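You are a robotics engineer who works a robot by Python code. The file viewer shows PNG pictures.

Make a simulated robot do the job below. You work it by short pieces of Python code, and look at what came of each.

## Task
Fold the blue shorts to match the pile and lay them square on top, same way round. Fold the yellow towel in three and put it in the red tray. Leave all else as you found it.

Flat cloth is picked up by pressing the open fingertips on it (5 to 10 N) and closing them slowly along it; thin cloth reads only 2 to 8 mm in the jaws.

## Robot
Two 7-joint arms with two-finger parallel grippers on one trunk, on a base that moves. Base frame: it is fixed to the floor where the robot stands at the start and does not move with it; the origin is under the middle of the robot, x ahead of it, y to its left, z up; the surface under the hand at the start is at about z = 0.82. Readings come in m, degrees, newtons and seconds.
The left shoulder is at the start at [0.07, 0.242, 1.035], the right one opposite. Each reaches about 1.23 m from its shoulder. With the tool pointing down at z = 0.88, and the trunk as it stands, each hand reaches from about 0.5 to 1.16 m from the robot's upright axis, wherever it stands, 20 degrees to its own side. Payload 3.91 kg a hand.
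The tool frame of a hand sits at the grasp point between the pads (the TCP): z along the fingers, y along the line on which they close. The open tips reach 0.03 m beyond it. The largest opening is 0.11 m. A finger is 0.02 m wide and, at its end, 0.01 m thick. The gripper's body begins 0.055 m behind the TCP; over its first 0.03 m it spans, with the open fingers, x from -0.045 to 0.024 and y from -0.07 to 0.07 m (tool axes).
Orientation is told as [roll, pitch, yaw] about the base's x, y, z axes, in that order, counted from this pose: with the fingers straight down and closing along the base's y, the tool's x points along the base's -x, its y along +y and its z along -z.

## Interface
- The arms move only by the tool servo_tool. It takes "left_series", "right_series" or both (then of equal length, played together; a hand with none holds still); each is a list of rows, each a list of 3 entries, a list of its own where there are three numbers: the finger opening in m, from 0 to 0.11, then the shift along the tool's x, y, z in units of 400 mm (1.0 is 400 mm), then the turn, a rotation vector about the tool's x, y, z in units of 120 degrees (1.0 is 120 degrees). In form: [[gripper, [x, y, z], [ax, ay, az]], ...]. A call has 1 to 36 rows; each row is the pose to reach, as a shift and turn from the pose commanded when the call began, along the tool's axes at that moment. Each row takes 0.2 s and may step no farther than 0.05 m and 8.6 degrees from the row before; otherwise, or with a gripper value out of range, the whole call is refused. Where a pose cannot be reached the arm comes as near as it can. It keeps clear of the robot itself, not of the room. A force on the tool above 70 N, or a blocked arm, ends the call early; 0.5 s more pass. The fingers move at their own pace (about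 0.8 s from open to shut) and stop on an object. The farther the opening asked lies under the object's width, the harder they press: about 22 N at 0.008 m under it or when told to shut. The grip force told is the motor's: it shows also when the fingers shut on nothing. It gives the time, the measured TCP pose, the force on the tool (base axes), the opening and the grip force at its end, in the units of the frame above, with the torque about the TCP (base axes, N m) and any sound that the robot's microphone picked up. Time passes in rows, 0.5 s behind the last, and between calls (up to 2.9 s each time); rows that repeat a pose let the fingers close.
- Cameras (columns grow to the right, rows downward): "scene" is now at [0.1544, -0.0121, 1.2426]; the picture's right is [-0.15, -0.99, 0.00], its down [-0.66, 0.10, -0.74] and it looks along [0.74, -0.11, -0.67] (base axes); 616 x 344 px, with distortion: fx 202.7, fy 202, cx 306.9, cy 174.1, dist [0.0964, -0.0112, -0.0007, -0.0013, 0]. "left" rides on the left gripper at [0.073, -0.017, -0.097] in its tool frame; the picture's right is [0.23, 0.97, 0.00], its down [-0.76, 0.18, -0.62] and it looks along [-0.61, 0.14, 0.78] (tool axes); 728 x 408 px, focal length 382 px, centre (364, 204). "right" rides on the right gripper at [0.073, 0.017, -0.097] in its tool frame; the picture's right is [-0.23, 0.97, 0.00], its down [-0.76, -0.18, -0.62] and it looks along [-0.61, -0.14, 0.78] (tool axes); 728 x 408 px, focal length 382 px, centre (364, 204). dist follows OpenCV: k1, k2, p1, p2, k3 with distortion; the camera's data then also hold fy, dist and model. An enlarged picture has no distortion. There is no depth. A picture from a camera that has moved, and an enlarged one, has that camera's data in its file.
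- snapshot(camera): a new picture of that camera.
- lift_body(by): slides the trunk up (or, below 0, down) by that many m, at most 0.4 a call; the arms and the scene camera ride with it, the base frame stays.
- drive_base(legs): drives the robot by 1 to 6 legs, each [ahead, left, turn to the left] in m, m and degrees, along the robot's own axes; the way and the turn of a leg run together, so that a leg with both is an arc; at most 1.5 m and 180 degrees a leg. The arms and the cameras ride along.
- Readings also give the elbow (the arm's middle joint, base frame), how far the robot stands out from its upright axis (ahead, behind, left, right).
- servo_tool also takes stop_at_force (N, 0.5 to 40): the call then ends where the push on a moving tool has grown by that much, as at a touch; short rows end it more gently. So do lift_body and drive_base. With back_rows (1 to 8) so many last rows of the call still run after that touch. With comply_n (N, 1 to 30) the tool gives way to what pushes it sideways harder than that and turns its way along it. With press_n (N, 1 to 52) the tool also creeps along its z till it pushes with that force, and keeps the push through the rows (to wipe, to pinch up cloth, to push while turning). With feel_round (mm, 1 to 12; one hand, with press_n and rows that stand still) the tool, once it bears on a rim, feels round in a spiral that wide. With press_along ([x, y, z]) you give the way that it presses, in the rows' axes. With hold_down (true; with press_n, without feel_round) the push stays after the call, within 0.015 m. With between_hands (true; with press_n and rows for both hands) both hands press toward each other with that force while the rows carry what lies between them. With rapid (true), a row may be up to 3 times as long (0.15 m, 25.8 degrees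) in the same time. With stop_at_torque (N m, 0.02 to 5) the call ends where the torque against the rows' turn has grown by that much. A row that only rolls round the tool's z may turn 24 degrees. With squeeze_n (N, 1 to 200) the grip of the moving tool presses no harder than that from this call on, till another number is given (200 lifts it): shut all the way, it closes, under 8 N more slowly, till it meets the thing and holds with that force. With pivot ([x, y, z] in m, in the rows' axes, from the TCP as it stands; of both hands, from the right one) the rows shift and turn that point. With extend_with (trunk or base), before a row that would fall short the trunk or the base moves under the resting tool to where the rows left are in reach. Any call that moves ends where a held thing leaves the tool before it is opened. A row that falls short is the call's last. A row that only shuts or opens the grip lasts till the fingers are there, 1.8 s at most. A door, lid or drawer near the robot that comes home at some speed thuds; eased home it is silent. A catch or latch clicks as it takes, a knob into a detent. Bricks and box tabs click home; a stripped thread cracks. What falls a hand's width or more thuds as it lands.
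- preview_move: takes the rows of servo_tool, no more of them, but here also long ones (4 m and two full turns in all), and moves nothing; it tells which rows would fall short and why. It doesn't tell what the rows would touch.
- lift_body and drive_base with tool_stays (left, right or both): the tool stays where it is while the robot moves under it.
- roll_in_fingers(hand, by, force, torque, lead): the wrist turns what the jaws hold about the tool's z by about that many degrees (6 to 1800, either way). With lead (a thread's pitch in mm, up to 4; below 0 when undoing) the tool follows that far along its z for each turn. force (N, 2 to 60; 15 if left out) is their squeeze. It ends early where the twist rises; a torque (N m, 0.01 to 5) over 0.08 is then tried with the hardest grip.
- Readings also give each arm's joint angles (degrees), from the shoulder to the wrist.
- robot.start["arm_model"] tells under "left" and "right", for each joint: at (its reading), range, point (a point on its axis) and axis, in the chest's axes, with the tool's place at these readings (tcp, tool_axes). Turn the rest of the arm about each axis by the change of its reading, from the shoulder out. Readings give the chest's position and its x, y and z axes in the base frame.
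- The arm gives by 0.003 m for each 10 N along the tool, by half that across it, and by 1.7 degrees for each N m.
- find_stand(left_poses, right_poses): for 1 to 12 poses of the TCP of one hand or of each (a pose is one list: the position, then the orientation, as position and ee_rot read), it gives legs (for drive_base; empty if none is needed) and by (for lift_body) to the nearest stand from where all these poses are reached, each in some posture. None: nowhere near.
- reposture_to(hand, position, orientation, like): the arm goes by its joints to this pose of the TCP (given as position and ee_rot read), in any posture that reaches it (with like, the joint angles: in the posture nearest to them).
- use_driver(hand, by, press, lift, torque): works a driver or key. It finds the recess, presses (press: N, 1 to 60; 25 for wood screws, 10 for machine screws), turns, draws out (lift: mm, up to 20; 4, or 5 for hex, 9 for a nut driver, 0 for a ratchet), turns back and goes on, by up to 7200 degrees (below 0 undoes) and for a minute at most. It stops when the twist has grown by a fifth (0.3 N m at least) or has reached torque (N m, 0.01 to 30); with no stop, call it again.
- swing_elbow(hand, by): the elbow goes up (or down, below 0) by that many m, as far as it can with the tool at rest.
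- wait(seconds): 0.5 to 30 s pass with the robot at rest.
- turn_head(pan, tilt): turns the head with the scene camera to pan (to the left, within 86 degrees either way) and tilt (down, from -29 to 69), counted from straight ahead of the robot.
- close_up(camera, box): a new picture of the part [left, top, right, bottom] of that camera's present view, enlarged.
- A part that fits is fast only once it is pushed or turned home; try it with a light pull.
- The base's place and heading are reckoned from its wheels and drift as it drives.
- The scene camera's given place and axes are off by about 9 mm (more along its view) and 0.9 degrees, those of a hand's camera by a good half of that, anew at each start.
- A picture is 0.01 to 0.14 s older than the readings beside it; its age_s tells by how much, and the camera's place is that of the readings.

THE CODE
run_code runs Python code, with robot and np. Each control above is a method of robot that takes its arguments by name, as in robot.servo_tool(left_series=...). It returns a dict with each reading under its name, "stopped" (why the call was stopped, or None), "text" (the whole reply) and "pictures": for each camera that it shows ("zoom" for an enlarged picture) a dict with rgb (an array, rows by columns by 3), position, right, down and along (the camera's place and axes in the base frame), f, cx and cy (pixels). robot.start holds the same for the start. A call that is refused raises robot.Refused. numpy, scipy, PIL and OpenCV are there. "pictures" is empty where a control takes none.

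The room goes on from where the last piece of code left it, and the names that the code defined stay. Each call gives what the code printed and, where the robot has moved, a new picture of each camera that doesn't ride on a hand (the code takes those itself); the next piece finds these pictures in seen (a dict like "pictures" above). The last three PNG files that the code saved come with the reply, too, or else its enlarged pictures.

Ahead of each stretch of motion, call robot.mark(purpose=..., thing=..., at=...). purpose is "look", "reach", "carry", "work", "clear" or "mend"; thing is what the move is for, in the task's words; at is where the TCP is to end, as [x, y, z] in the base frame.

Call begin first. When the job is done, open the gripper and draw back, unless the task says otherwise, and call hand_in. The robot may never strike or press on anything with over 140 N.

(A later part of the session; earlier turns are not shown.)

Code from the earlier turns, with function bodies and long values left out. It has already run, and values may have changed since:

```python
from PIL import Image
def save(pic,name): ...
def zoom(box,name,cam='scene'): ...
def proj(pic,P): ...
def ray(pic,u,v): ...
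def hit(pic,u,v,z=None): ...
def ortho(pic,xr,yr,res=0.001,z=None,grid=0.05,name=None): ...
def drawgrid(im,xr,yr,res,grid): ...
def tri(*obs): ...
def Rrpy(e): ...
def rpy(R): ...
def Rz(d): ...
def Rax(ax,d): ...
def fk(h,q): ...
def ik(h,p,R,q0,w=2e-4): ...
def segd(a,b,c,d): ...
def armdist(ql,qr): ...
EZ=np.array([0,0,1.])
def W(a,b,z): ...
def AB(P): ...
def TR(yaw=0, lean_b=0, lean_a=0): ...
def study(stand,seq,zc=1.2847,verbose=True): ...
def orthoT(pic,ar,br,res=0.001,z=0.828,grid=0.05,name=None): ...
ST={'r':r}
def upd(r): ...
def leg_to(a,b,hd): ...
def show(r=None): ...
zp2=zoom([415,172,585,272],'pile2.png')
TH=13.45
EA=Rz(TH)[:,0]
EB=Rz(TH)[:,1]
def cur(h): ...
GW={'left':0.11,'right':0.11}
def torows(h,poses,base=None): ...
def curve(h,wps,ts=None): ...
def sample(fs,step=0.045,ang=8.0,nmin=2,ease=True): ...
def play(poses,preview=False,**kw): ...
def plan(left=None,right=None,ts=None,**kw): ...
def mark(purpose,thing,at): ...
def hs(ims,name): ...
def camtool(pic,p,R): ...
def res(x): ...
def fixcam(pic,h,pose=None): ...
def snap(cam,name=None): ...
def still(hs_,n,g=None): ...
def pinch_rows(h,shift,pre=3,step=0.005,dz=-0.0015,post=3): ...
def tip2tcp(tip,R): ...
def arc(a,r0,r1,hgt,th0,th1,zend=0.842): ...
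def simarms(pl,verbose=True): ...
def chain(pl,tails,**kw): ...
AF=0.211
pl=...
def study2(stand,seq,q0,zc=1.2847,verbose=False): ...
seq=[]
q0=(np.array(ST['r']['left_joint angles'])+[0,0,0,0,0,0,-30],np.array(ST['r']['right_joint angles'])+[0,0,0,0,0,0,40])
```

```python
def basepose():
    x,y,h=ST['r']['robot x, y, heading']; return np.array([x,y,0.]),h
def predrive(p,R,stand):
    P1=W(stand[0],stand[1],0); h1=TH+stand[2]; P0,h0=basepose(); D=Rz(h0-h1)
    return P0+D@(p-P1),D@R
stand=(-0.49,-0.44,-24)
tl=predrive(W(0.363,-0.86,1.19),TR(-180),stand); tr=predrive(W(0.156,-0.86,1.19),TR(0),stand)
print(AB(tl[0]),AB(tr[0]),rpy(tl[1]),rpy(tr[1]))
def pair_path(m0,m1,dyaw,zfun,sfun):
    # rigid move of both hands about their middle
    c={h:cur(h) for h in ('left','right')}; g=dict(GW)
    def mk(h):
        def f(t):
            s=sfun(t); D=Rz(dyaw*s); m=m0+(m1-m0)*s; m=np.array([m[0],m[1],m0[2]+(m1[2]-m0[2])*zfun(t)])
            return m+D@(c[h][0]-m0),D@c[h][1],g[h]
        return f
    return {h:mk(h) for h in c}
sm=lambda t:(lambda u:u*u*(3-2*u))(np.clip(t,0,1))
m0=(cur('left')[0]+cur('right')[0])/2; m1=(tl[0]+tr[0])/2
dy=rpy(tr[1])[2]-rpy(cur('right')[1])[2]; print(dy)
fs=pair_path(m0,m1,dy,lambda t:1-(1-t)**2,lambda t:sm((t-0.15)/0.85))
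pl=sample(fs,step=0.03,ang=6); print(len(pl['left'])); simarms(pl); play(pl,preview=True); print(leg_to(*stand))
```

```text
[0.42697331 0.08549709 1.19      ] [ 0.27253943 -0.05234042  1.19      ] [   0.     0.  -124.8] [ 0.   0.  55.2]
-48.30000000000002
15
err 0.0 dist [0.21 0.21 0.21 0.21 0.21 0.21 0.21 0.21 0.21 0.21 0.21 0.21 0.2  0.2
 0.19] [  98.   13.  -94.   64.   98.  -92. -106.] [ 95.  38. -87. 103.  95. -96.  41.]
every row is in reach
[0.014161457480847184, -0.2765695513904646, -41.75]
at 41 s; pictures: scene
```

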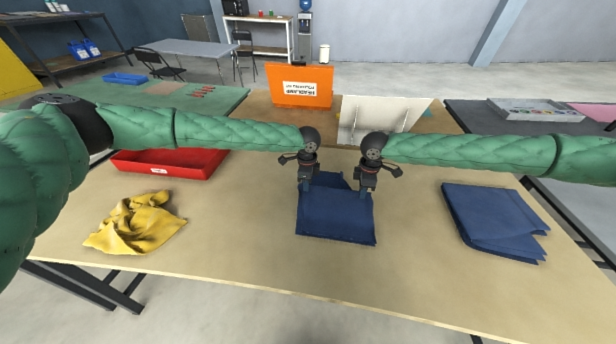

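```python
mark('carry','blue shorts',W(0.363,-0.86,1.19))
r=play(pl)
Sa=snap('scene','sa.png')
if r['stopped'] is None and r['left_grip_width']>0.004 and r['right_grip_width']>0.006:
    r=upd(robot.drive_base(legs=[leg_to(*stand)])); show()
    L=snap('left','l.png'); Rr=snap('right','r.png')
```

```text
t 44.2 stopped None base [-0.489 -0.169] 17.8 chest z 1.2838
left abz [0.4268 0.0844 1.1902] rpy [-0.4, 0.2, -124.7] F [0.0, -0.3, -2.3] M [0.03, -0.01, 0.04] w 0.0074 gf 11.2 q [  99.   14.  -93.   66.   98.  -92. -104.] elb [-0.02  0.33  1.36]
right abz [ 0.2737 -0.0514  1.1893] rpy [0.0, 0.4, 55.3] F [0.2, 0.4, -0.5] M [-0.05, 0.0, 0.0] w 0.0047 gf 5.7 q [ 96.  39. -86. 104.  96. -96.  42.] elb [ 0.17 -0.54  1.33]
left joints allow a turn about the tool's z of: [60.0, -280.0]
right joints allow a turn about the tool's z of: [130.0, -210.0]
at 44 s; pictures: scene, sa.png
```

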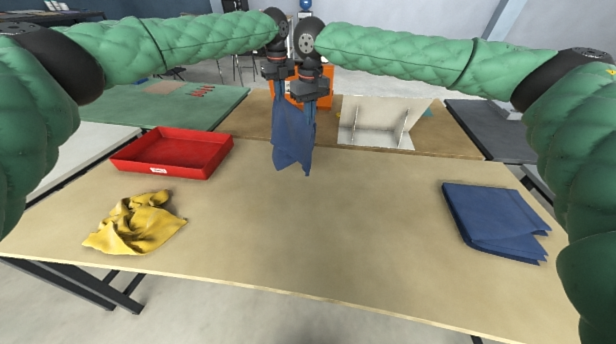

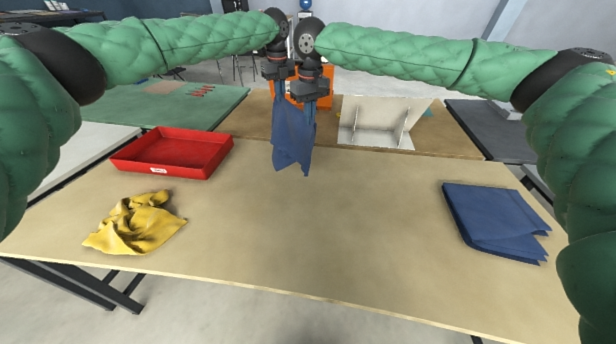

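```python
L=snap('left','l.png'); Rr=snap('right','r.png'); z3=zoom([220,65,370,185],'s3.png')
```

```text
at 48 s; pictures: l.png, r.png, s3.png
```

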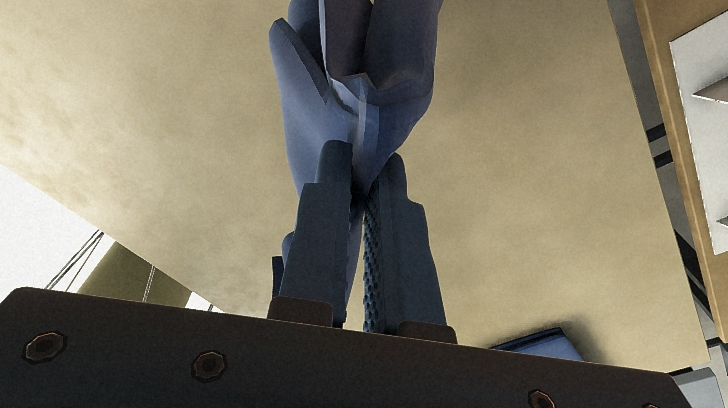

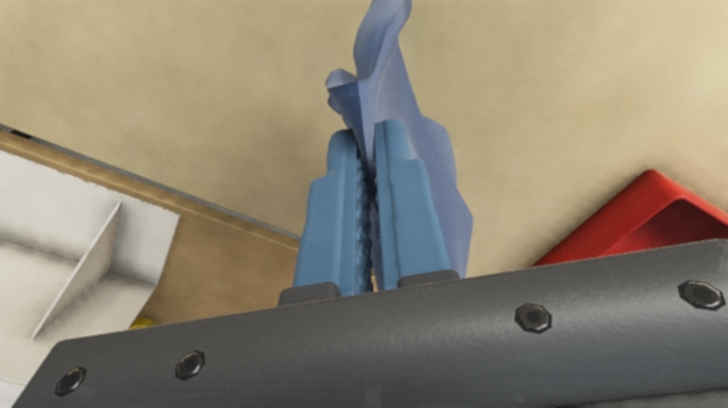

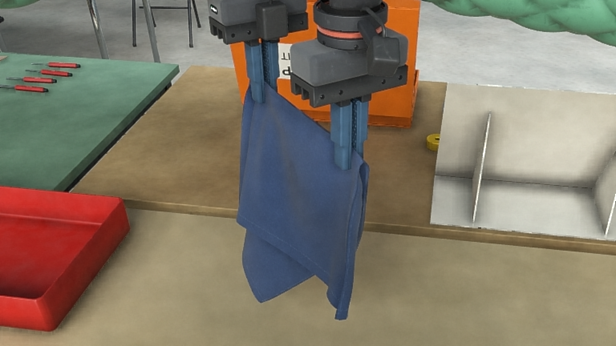

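```python
def enh(pic,name,gam=0.6,sc=2):
    im=(255*(np.asarray(pic['rgb'])/255.)**gam).astype(np.uint8)
    Image.fromarray(im).resize((int(im.shape[1]*sc),int(im.shape[0]*sc)),Image.BICUBIC).save(name)
z3=robot.close_up(camera='scene',box=[255,80,335,182])['pictures']['zoom']; enh(z3,'s3.png',0.7,2.2)
zl=robot.close_up(camera='left',box=[230,0,490,330])['pictures']['zoom']; enh(zl,'zl.png',0.6,1.6)
zr=robot.close_up(camera='right',box=[270,0,500,300])['pictures']['zoom']; enh(zr,'zr.png',1.2,1.6)
```

```text
at 49 s; pictures: s3.png, zl.png, zr.png
```

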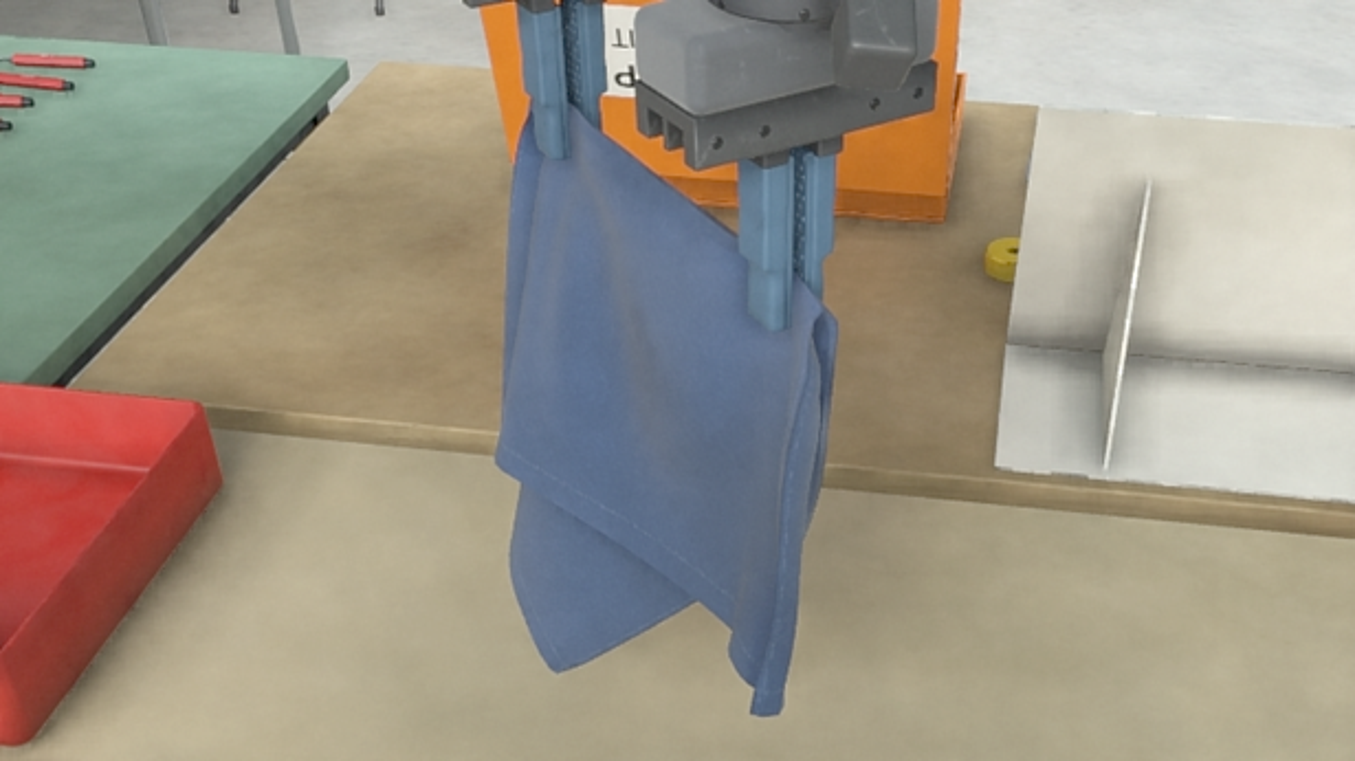

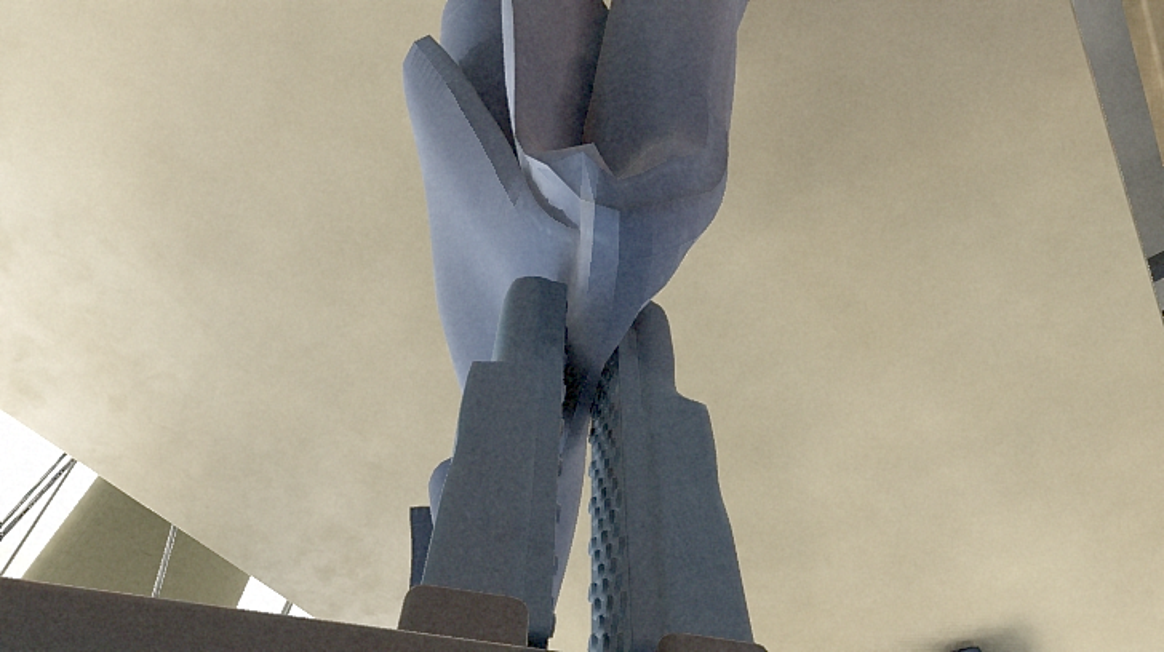

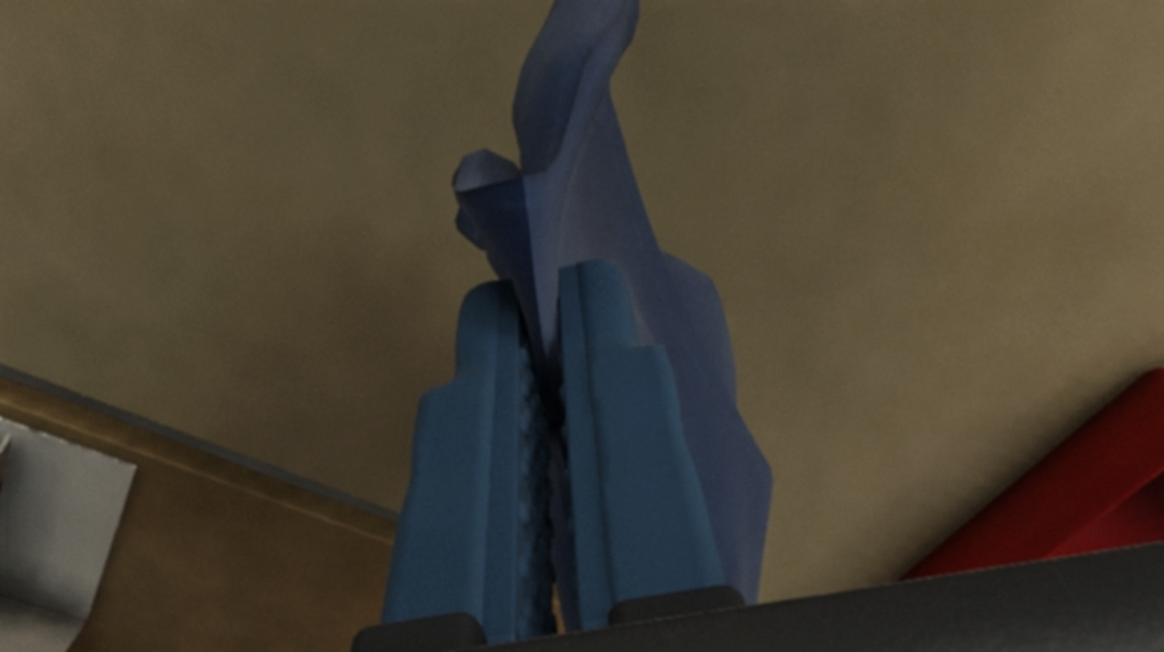

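```python
m0=(cur('left')[0]+cur('right')[0])/2; m1=W(0.02,-0.12,0.885)
fs=pair_path(m0,m1,22,lambda t:1-(1-t)**1.6,lambda t:t)
pl=sample(fs,step=0.03,ang=6); print(len(pl['left'])); simarms(pl); r=play(pl,preview=True)
if 'every row' in r['text']:
    mark('mend','blue shorts',pl['left'][-1][0])
    play(pl)
    L=snap('left','l.png'); Rr=snap('right','r.png'); z3=zoom([220,140,420,275],'s3.png')
```

```text
18
err 0.0 dist [0.19 0.2  0.2  0.2  0.2  0.2  0.2  0.2  0.2  0.2  0.2  0.2  0.2  0.2
 0.2  0.2  0.2  0.2 ] [  82.   27. -106.  118.   74.  -77.  -40.] [  73.   55. -105.  141.   61.  -81.   44.]
every row is in reach
t 53.1 stopped None base [-0.489 -0.169] 17.8 chest z 1.2839
left abz [ 0.0657 -0.0282  0.8857] rpy [-0.1, 0.3, -103.0] F [0.2, 0.7, 0.6] M [-0.05, -0.06, 0.0] w 0.0075 gf 11.6 q [  83.   26. -107.  118.   74.  -76.  -39.] elb [-0.09  0.43  1.22]
right abz [-0.0251 -0.2101  0.8832] rpy [-0.3, 0.4, 77.1] F [0.3, 0.5, -0.2] M [-0.03, 0.0, -0.02] w 0.0047 gf 5.0 q [  73.   55. -105.  142.   61.  -81.   45.] elb [ 0.09 -0.68  1.18]
left joints allow a turn about the tool's z of: [130.0, -220.0]
right joints allow a turn about the tool's z of: [140.0, -230.0]
at 54 s; pictures: scene, l.png, r.png, s3.png
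```

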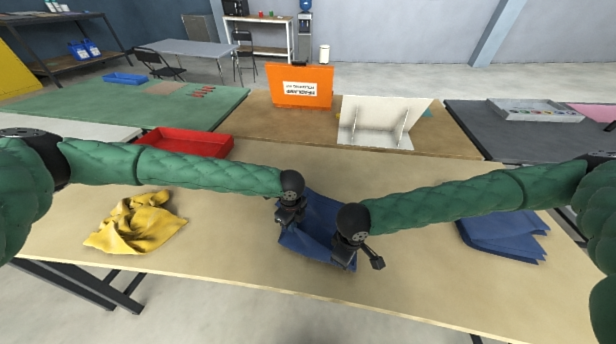

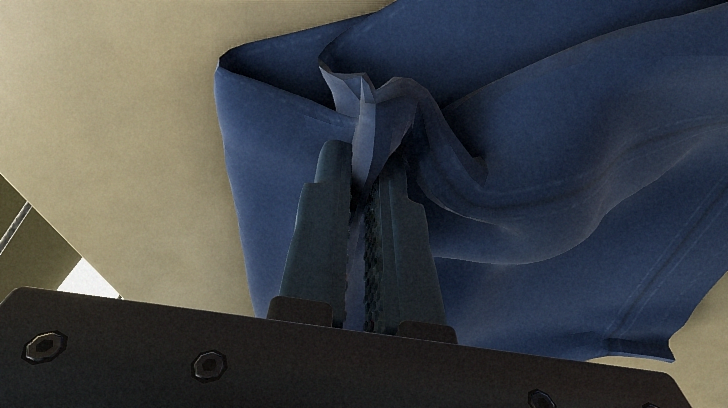

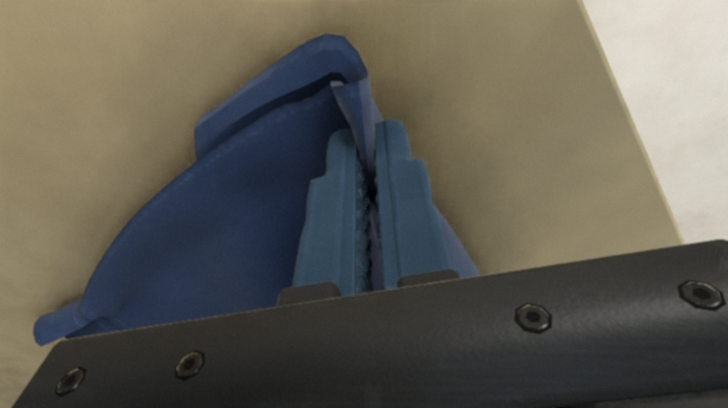

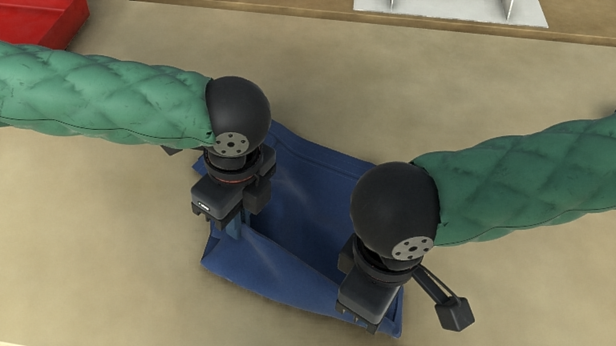

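```python
pl={}
for h in ('left','right'):
    p,R=cur(h); pl[h]=[(p,R,0.02),(p+0.003*EZ,R,0.035),(p+0.02*EZ,R,0.04),(p+0.055*EZ,R,0.045)]
pl=chain(pl,{'left':[(W(0.2,0.2,1.03),TR(-60),0.046)],'right':[(W(0.15,-0.36,1.03),TR(40),0.046)]})
mark('mend','blue shorts',pl['left'][-1][0]); play(pl)
L=snap('left','l.png'); Rr=snap('right','r.png'); z3=zoom([230,160,410,285],'s3.png')
```

```text
t 57.5 stopped None base [-0.489 -0.169] 17.8 chest z 1.2848
left abz [0.199  0.2007 1.0293] rpy [-0.4, -0.1, -46.1] F [0.0, 0.2, -0.2] M [-0.04, 0.01, 0.0] w 0.0454 gf 0.0 q [ 91.  41. -98. 104.  89. -82. -14.] elb [-0.19  0.53  1.29]
right abz [ 0.1503 -0.3608  1.0298] rpy [0.1, 0.1, 53.6] F [-0.3, -0.1, 0.1] M [0.0, -0.04, -0.01] w 0.0449 gf 0.1 q [ 86.  77. -94. 132.  84. -85.  33.] elb [-0.04 -0.83  1.27]
left joints allow a turn about the tool's z of: [150.0, -180.0]
right joints allow a turn about the tool's z of: [140.0, -200.0]
at 57 s; pictures: scene, l.png, r.png, s3.png
```

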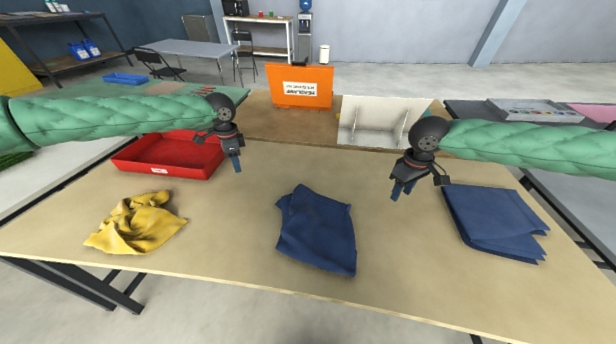

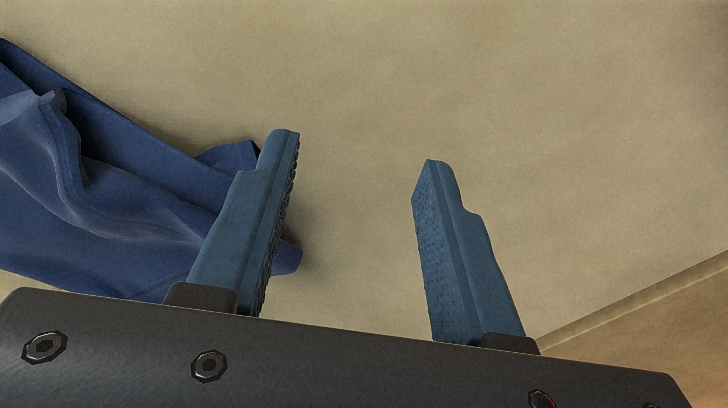

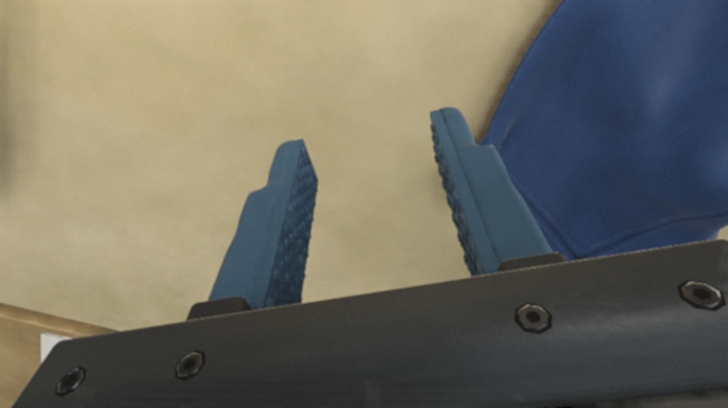

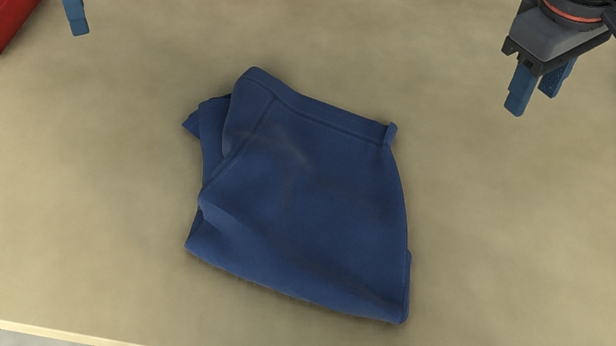

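```python
z4=robot.close_up(camera='scene',box=[265,178,345,236])['pictures']['zoom']; enh(z4,'s4.png',0.65,2)
zl=robot.close_up(camera='left',box=[60,90,340,310])['pictures']['zoom']; enh(zl,'zl.png',0.6,1.6)
im=orthoT(z3,(-0.1,0.4),(-0.3,0.15),res=0.0006,z=0.835); Image.fromarray((255*(im/255.)**0.7).astype(np.uint8)).save('a.png')
```

```text
at 57 s; pictures: s4.png, zl.png, a.png
```

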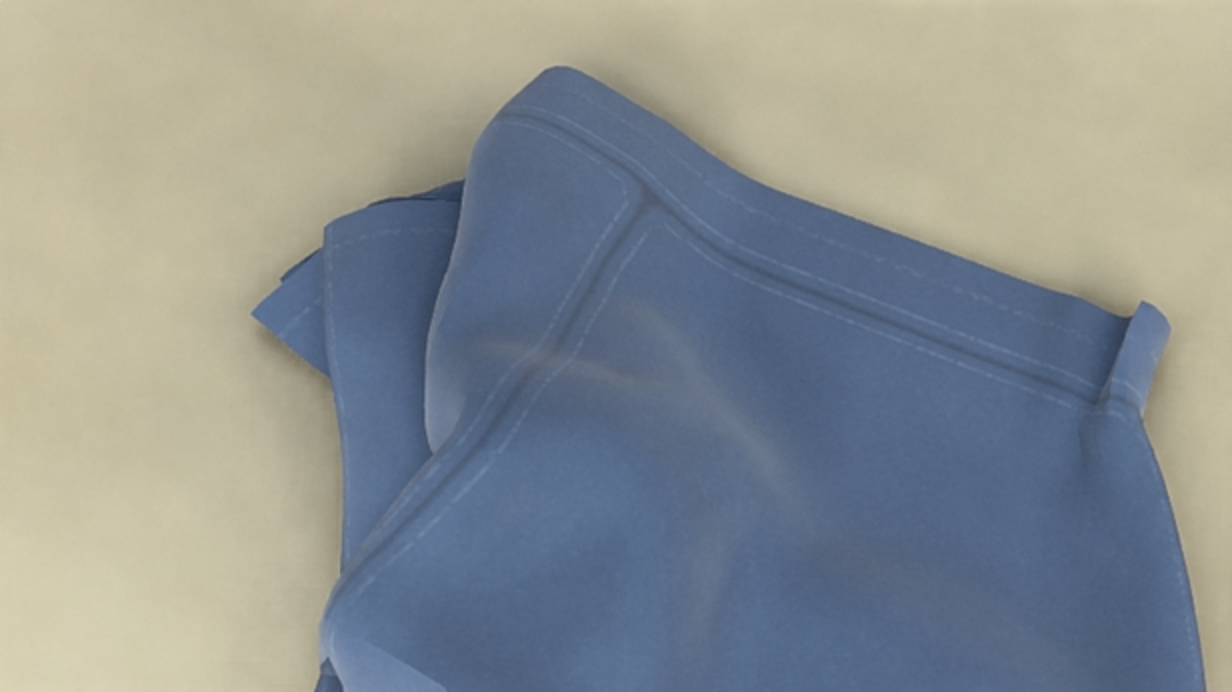

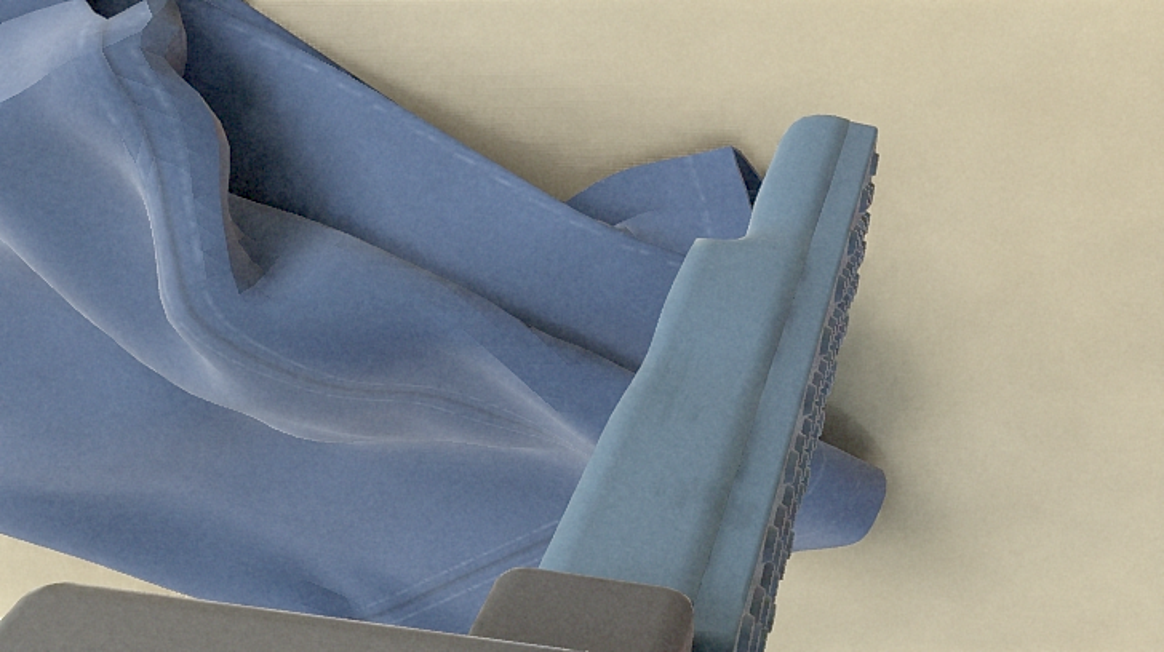

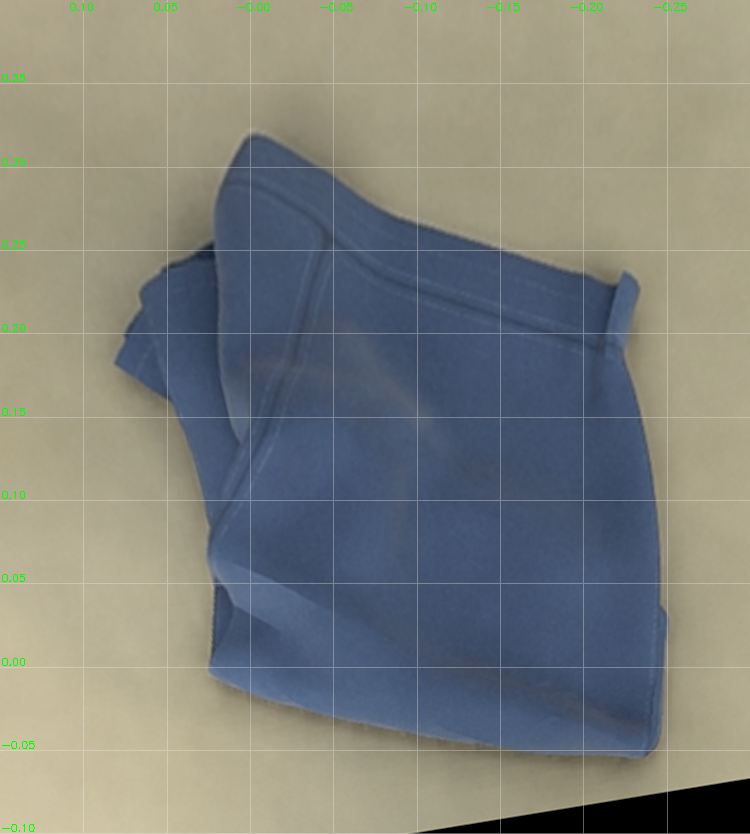

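```python
pl=plan(left=[(W(0.205,-0.02,0.99),TR(-35),0.046),(W(0.207,-0.212,0.925),TR(-14,-4),0.046)],right=[(W(0.16,-0.42,1.03),TR(20),0.046),(W(0.17,-0.45,1.02),TR(0),0.046)])
simarms(pl); mark('mend','blue shorts',pl['left'][-1][0]); play(pl)
L=snap('left','l.png')
im=orthoT(L,(0.08,0.33),(-0.33,-0.05),res=0.0004,z=0.832,grid=0.02); Image.fromarray((255*(im/255.)**0.7).astype(np.uint8)).save('a.png')
```

```text
err 0.0 dist [0.49 0.49 0.49 0.45 0.42 0.39 0.35 0.31 0.27 0.24 0.23] [  83.    3. -101.   91.   82.  -83.   58.] [ 85.  84. -94. 128.  84. -83.  61.]
t 60.2 stopped None base [-0.489 -0.169] 17.8 chest z 1.285
left abz [ 0.2058 -0.2115  0.9228] rpy [4.2, 1.0, -1.0] F [-0.2, 0.4, -0.1] M [-0.06, -0.03, -0.01] w 0.0454 gf 0.1 q [  84.    3. -101.   93.   81.  -83.   59.] elb [0.02 0.23 1.22]
right abz [ 0.1691 -0.4492  1.0192] rpy [0.3, 0.0, 13.5] F [0.0, 0.2, 0.1] M [-0.03, 0.0, 0.0] w 0.0449 gf 0.1 q [ 84.  85. -93. 129.  84. -83.  62.] elb [-0.11 -0.87  1.28]
left joints allow a turn about the tool's z of: [230.0, -130.0]
right joints allow a turn about the tool's z of: [110.0, -230.0]
at 60 s; pictures: scene, l.png, a.png
```

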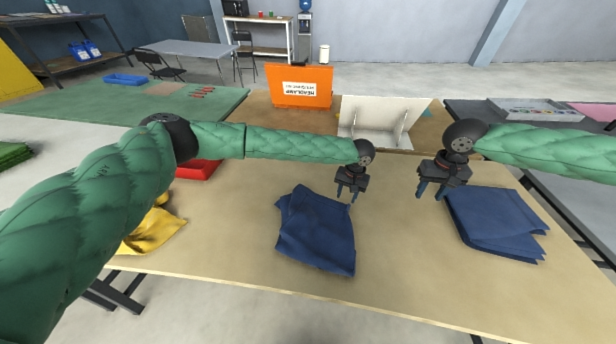

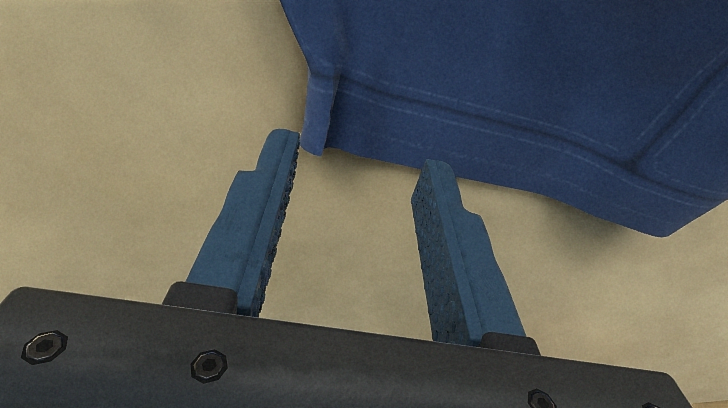

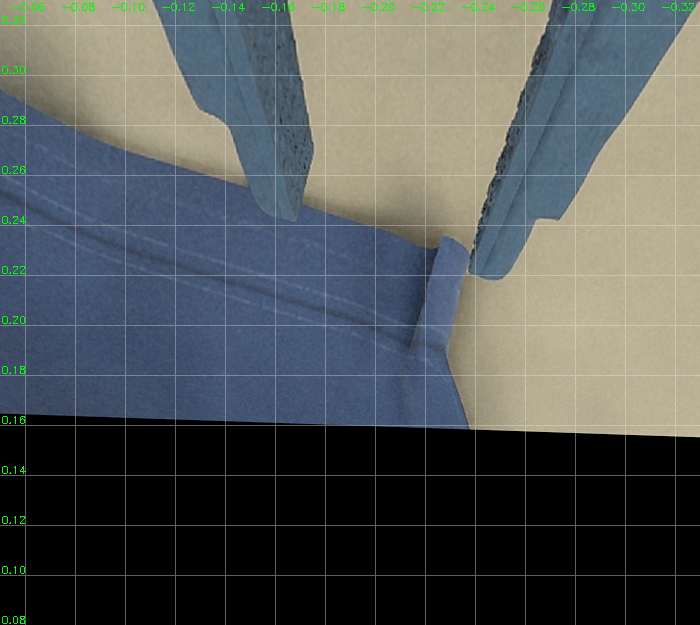

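```python
R=TR(-14,-4)
mark('mend','blue shorts',W(0.211,-0.2145,0.852))
play(plan(left=[(W(0.211,-0.2145,0.859),R,0.046)]))
r=play({'left':pinch_rows('left',0.017*(0.242*EA+0.97*EB),pre=7)},press_n=6)
if r['left_grip_width']>0.003:
    pl=plan(left=[(W(0.225,-0.15,0.96),TR(-14,-4),0),(W(0.27,0.0,1.02),TR(-10,5),0),(W(0.32,0.17,0.96),TR(-5,25),0)],step=0.035)
    mark('mend','blue shorts',pl['left'][-1][0]); play(pl)
    z3=robot.close_up(camera='scene',box=[220,150,400,280])['pictures']['zoom']; enh(z3,'s3.png',0.7,2)
```

```text
t 61.3 stopped None base [-0.489 -0.169] 17.8 chest z 1.2843
left abz [ 0.2111 -0.2148  0.8587] rpy [4.0, 0.7, -0.5] F [-0.1, 0.6, -0.7] M [-0.09, -0.01, 0.01] w 0.0454 gf 0.1 q [  80.    2. -104.   89.   78.  -79.   59.] elb [0.02 0.22 1.18]
right abz [ 0.1697 -0.4497  1.0192] rpy [0.3, 0.0, 13.6] F [-0.3, 0.0, 0.3] M [0.0, -0.05, 0.0] w 0.0449 gf 0.0 q [ 84.  85. -93. 129.  84. -83.  62.] elb [-0.11 -0.87  1.27]
left joints allow a turn about the tool's z of: [230.0, -140.0]
t 65.4 stopped None base [-0.489 -0.169] 17.8 chest z 1.2843
left abz [ 0.2153 -0.1985  0.8526] rpy [3.7, 0.7, -0.4] F [0.0, -0.9, 6.1] M [-0.01, -0.01, 0.0] w 0.0089 gf 21.8 q [  80.    3. -104.   89.   78.  -79.   58.] elb [0.01 0.24 1.18]
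right abz [ 0.1697 -0.4499  1.0194] rpy [0.3, 0.0, 13.6] F [-0.1, 0.1, 0.0] M [-0.01, -0.02, -0.01] w 0.0449 gf 0.1 q [ 84.  85. -93. 129.  84. -83.  62.] elb [-0.11 -0.87  1.27]
left joints allow a turn about the tool's z of: [230.0, -120.0]
t 69.1 stopped None base [-0.489 -0.169] 17.8 chest z 1.2843
left abz [0.3193 0.1709 0.958 ] rpy [-24.6, -2.1, 9.1] F [0.3, 0.0, -0.8] M [-0.08, 0.08, -0.04] w 0.0085 gf 21.9 q [ 77.  33. -86.  82. 101. -73.  22.] elb [-0.14  0.47  1.18]
right abz [ 0.1697 -0.4497  1.0193] rpy [0.3, 0.0, 13.6] F [-0.2, 0.0, 0.1] M [0.0, -0.04, -0.01] w 0.0449 gf 0.1 q [ 84.  86. -93. 129.  84. -83.  61.] elb [-0.11 -0.87  1.27]
left joints allow a turn about the tool's z of: [190.0, -150.0]
at 69 s; pictures: scene, s3.png
```

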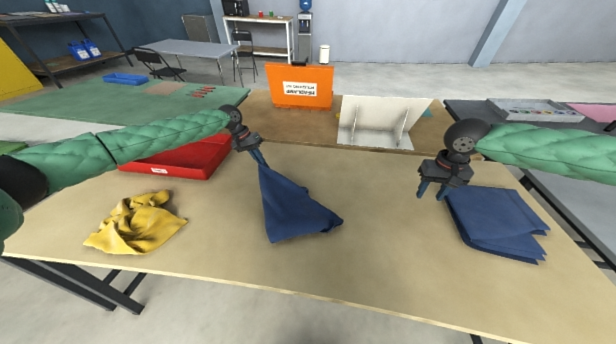

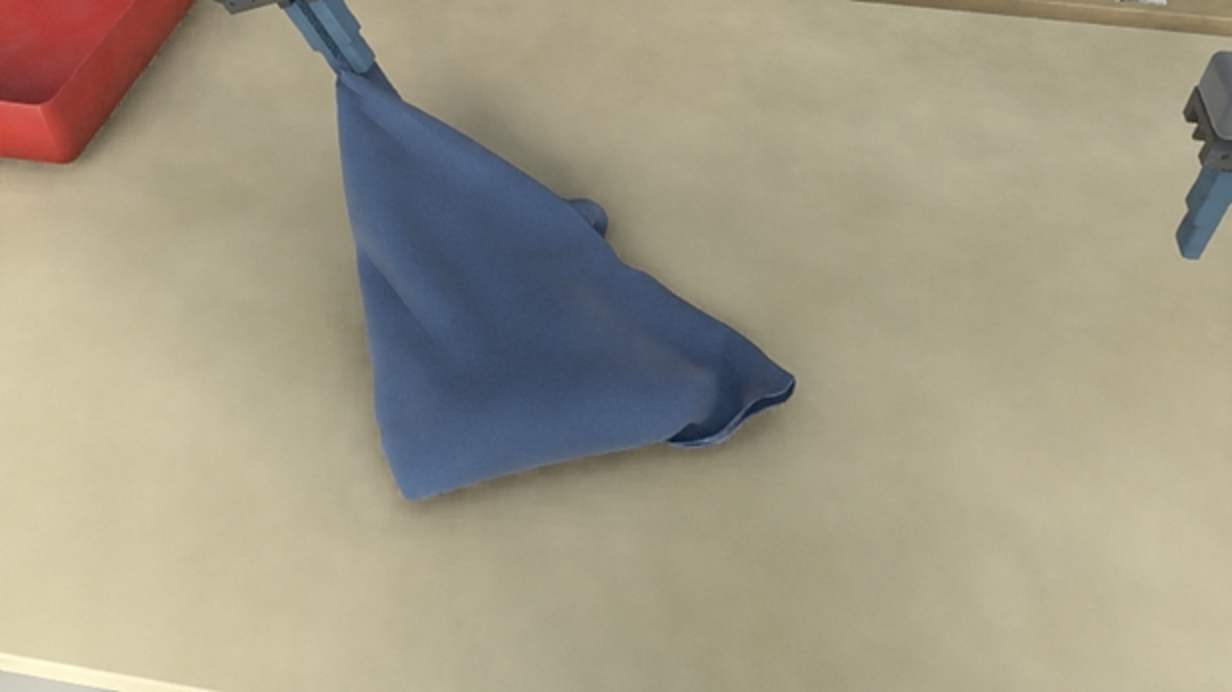

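```python
L=snap('left'); enh(L,'l.png',0.7,1.5); Rr=snap('right','r.png')
z4=robot.close_up(camera='scene',box=[270,165,340,215])['pictures']['zoom']; enh(z4,'s4.png',0.65,1.5)
```

```text
at 69 s; pictures: l.png, r.png, s4.png
```

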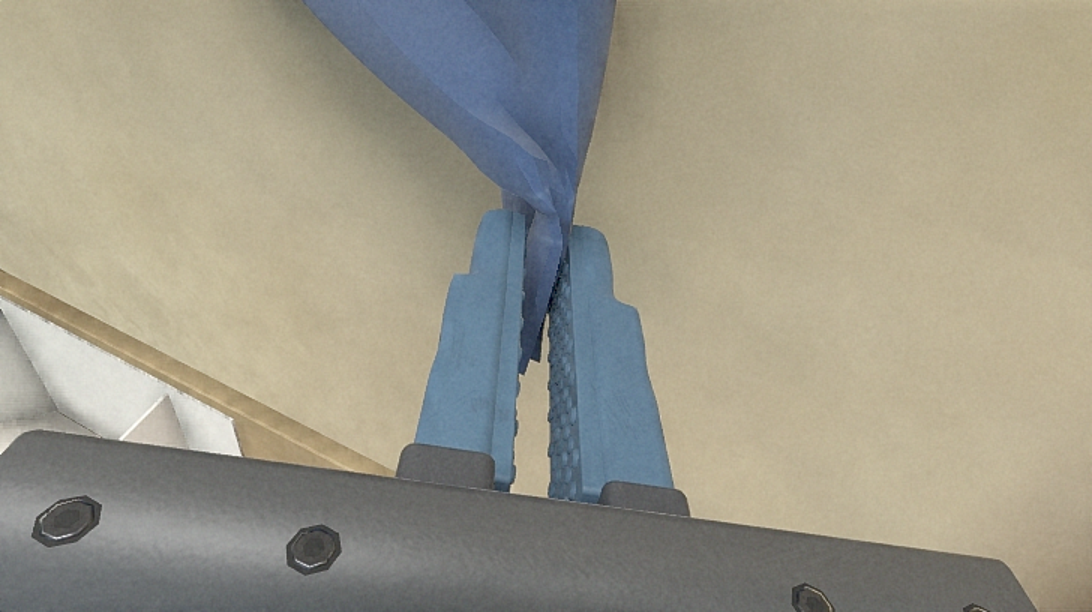

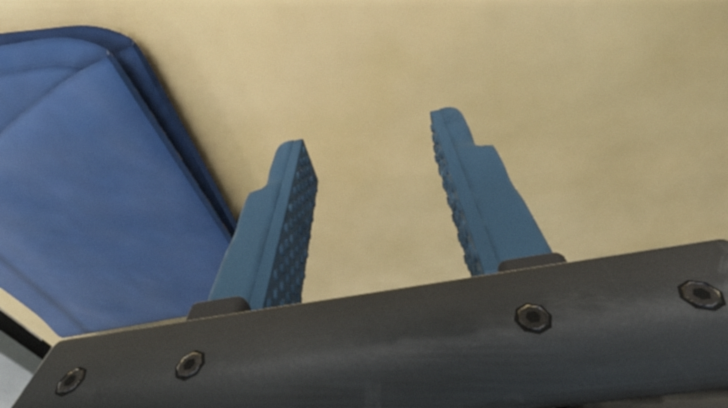

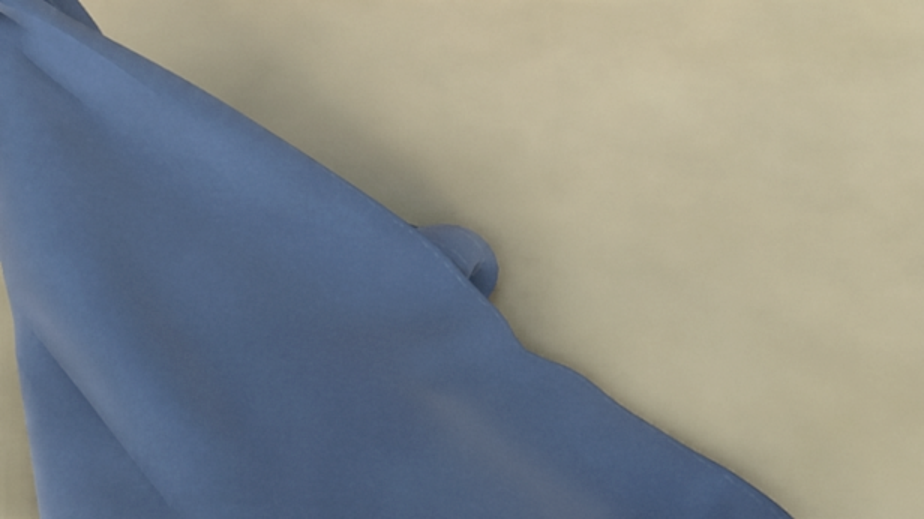

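```python
pl=plan(left=[(W(0.2,0.21,0.99),TR(0,30),0),(W(0.07,0.22,0.98),TR(5,35),0)],step=0.03)
mark('mend','blue shorts',pl['left'][-1][0]); play(pl)
z3=robot.close_up(camera='scene',box=[200,150,380,280])['pictures']['zoom']; enh(z3,'s3.png',0.7,2)
```

```text
t 71.9 stopped None base [-0.489 -0.169] 17.8 chest z 1.2848
left abz [0.07   0.22   0.9804] rpy [-34.8, 3.0, 17.5] F [1.5, 0.4, -0.8] M [-0.08, 0.1, -0.08] w 0.0084 gf 21.7 q [ 71.  60. -84. 114. 108. -65.  34.] elb [-0.36  0.6   1.19]
right abz [ 0.1698 -0.4495  1.0193] rpy [0.3, 0.0, 13.6] F [0.1, 0.2, 0.1] M [-0.02, 0.01, 0.0] w 0.0449 gf 0.1 q [ 84.  85. -93. 129.  84. -83.  61.] elb [-0.11 -0.87  1.27]
left joints allow a turn about the tool's z of: [200.0, -140.0]
at 72 s; pictures: scene, s3.png
```

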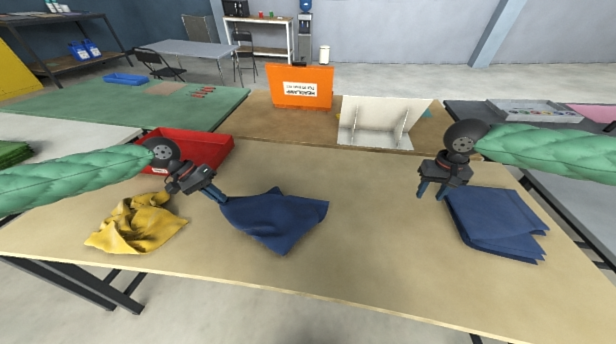

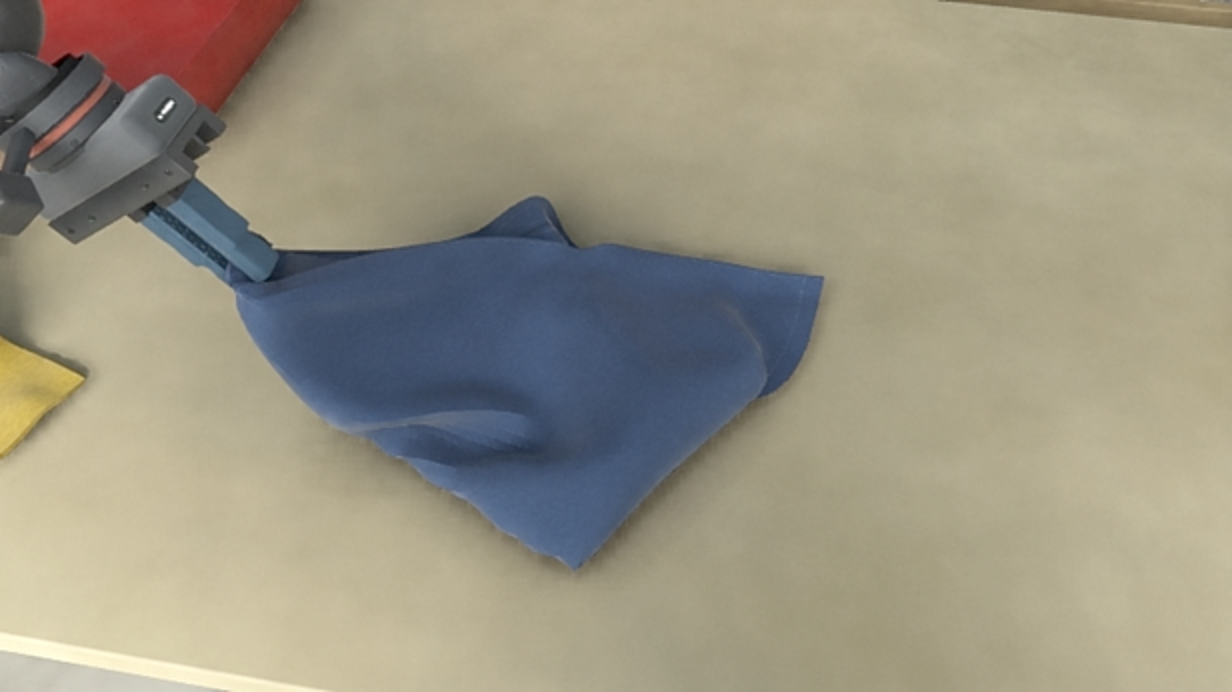

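```python
z4=robot.close_up(camera='scene',box=[225,175,325,231])['pictures']['zoom']; enh(z4,'s4.png',0.55,2.2)
L=snap('left'); enh(L,'l.png',0.7,1.5)
print(AB(hit(z3,535/2,197/2,0.84)),AB(hit(z3,823/2,277/2,0.83)))
```

```text
[0.27837423 0.10234996 0.84      ] [ 0.23862908 -0.14219825  0.83      ]
at 74 s; pictures: s4.png, l.png
```

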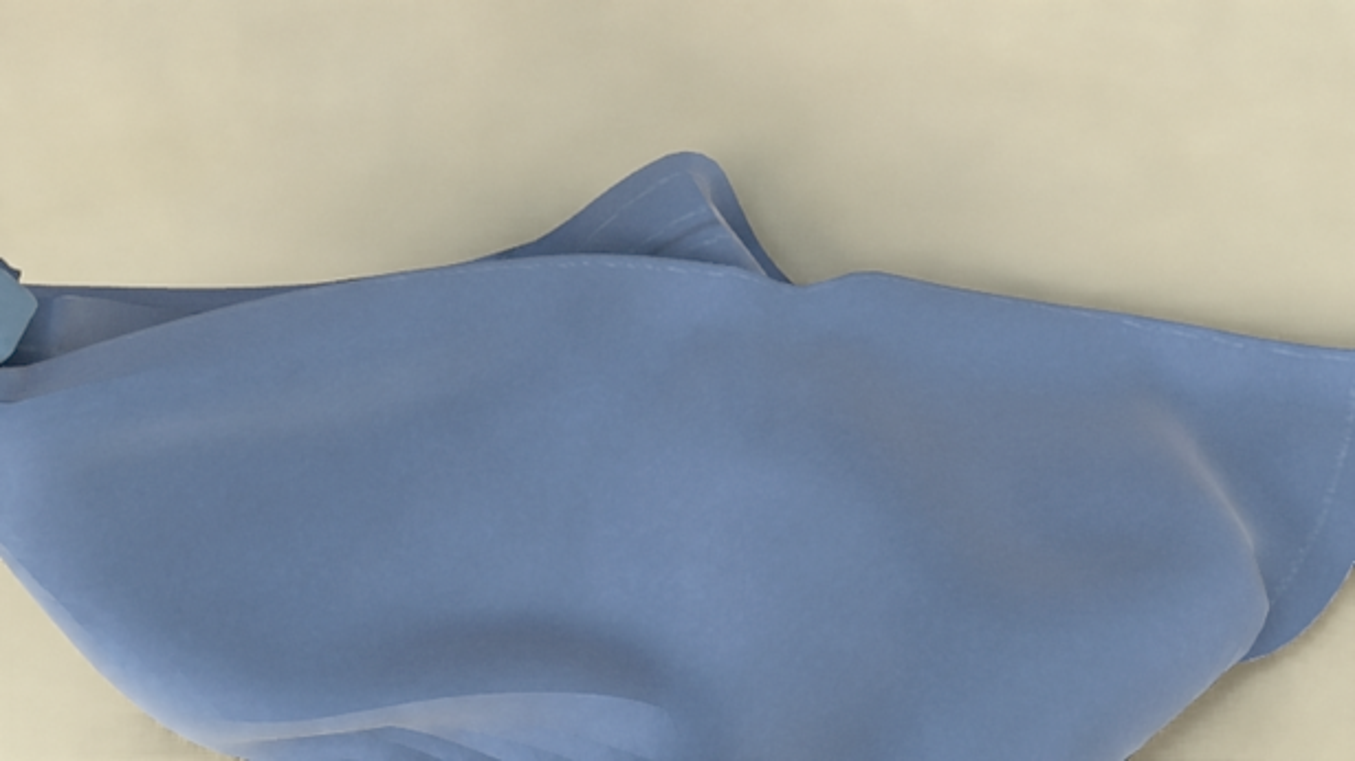

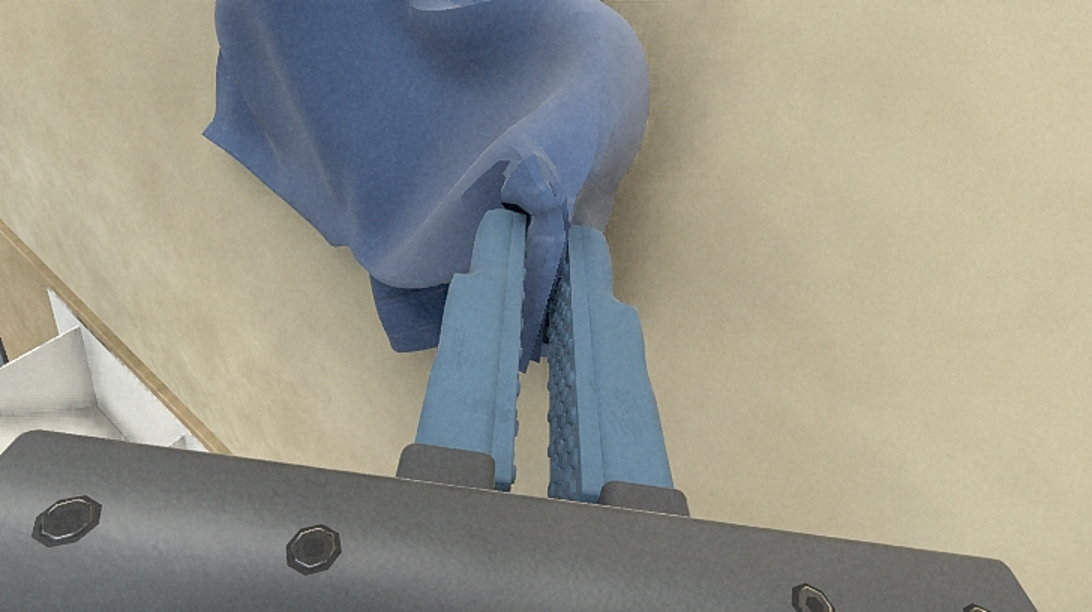

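```python
pl=plan(left=[(W(0.13,0.13,1.2),TR(0,45),0),(W(0.15,0.06,1.53),TR(0,70),0)],step=0.042)
simarms(pl); r=play(pl,preview=True)
if 'every row' in r['text']:
    mark('mend','blue shorts',pl['left'][-1][0]); play(pl)
```

```text
err 0.0 dist [0.49 0.49 0.49 0.49 0.49 0.49 0.49 0.49 0.49 0.49 0.49 0.49 0.49 0.49
 0.49 0.49] [ 93.  39. -59.  99. 144. -67.  49.] [ 84.  85. -93. 129.  84. -83.  61.]
every row is in reach
t 78.2 stopped None base [-0.489 -0.169] 17.8 chest z 1.2851
left abz [0.15   0.0625 1.5309] rpy [-69.9, -0.1, 13.4] F [2.2, 0.8, -3.6] M [-0.07, 0.07, -0.27] w 0.005 gf 14.5 q [ 94.  40. -59. 100. 145. -67.  50.] elb [-0.18  0.52  1.33]
right abz [ 0.1698 -0.4497  1.0193] rpy [0.3, 0.0, 13.6] F [-0.2, -0.1, 0.2] M [0.01, -0.04, 0.0] w 0.0449 gf 0.1 q [ 86.  86. -95. 129.  84. -83.  61.] elb [-0.11 -0.87  1.28]
left joints allow a turn about the tool's z of: [250.0, -130.0]
at 78 s; pictures: scene
```

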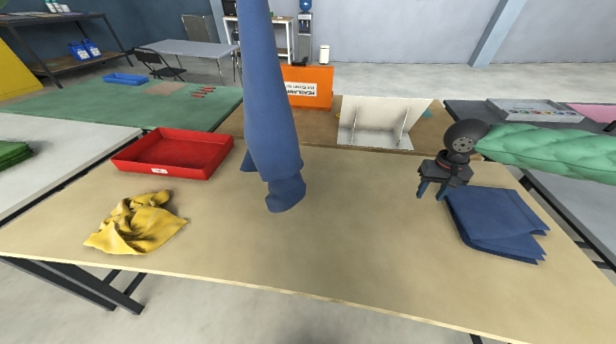

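```python
L=snap('left'); enh(L,'l.png',0.7,1.3)
z3=robot.close_up(camera='scene',box=[170,0,370,225])['pictures']['zoom']; enh(z3,'s3.png',0.7,2.2)
```

```text
at 82 s; pictures: l.png, s3.png
```

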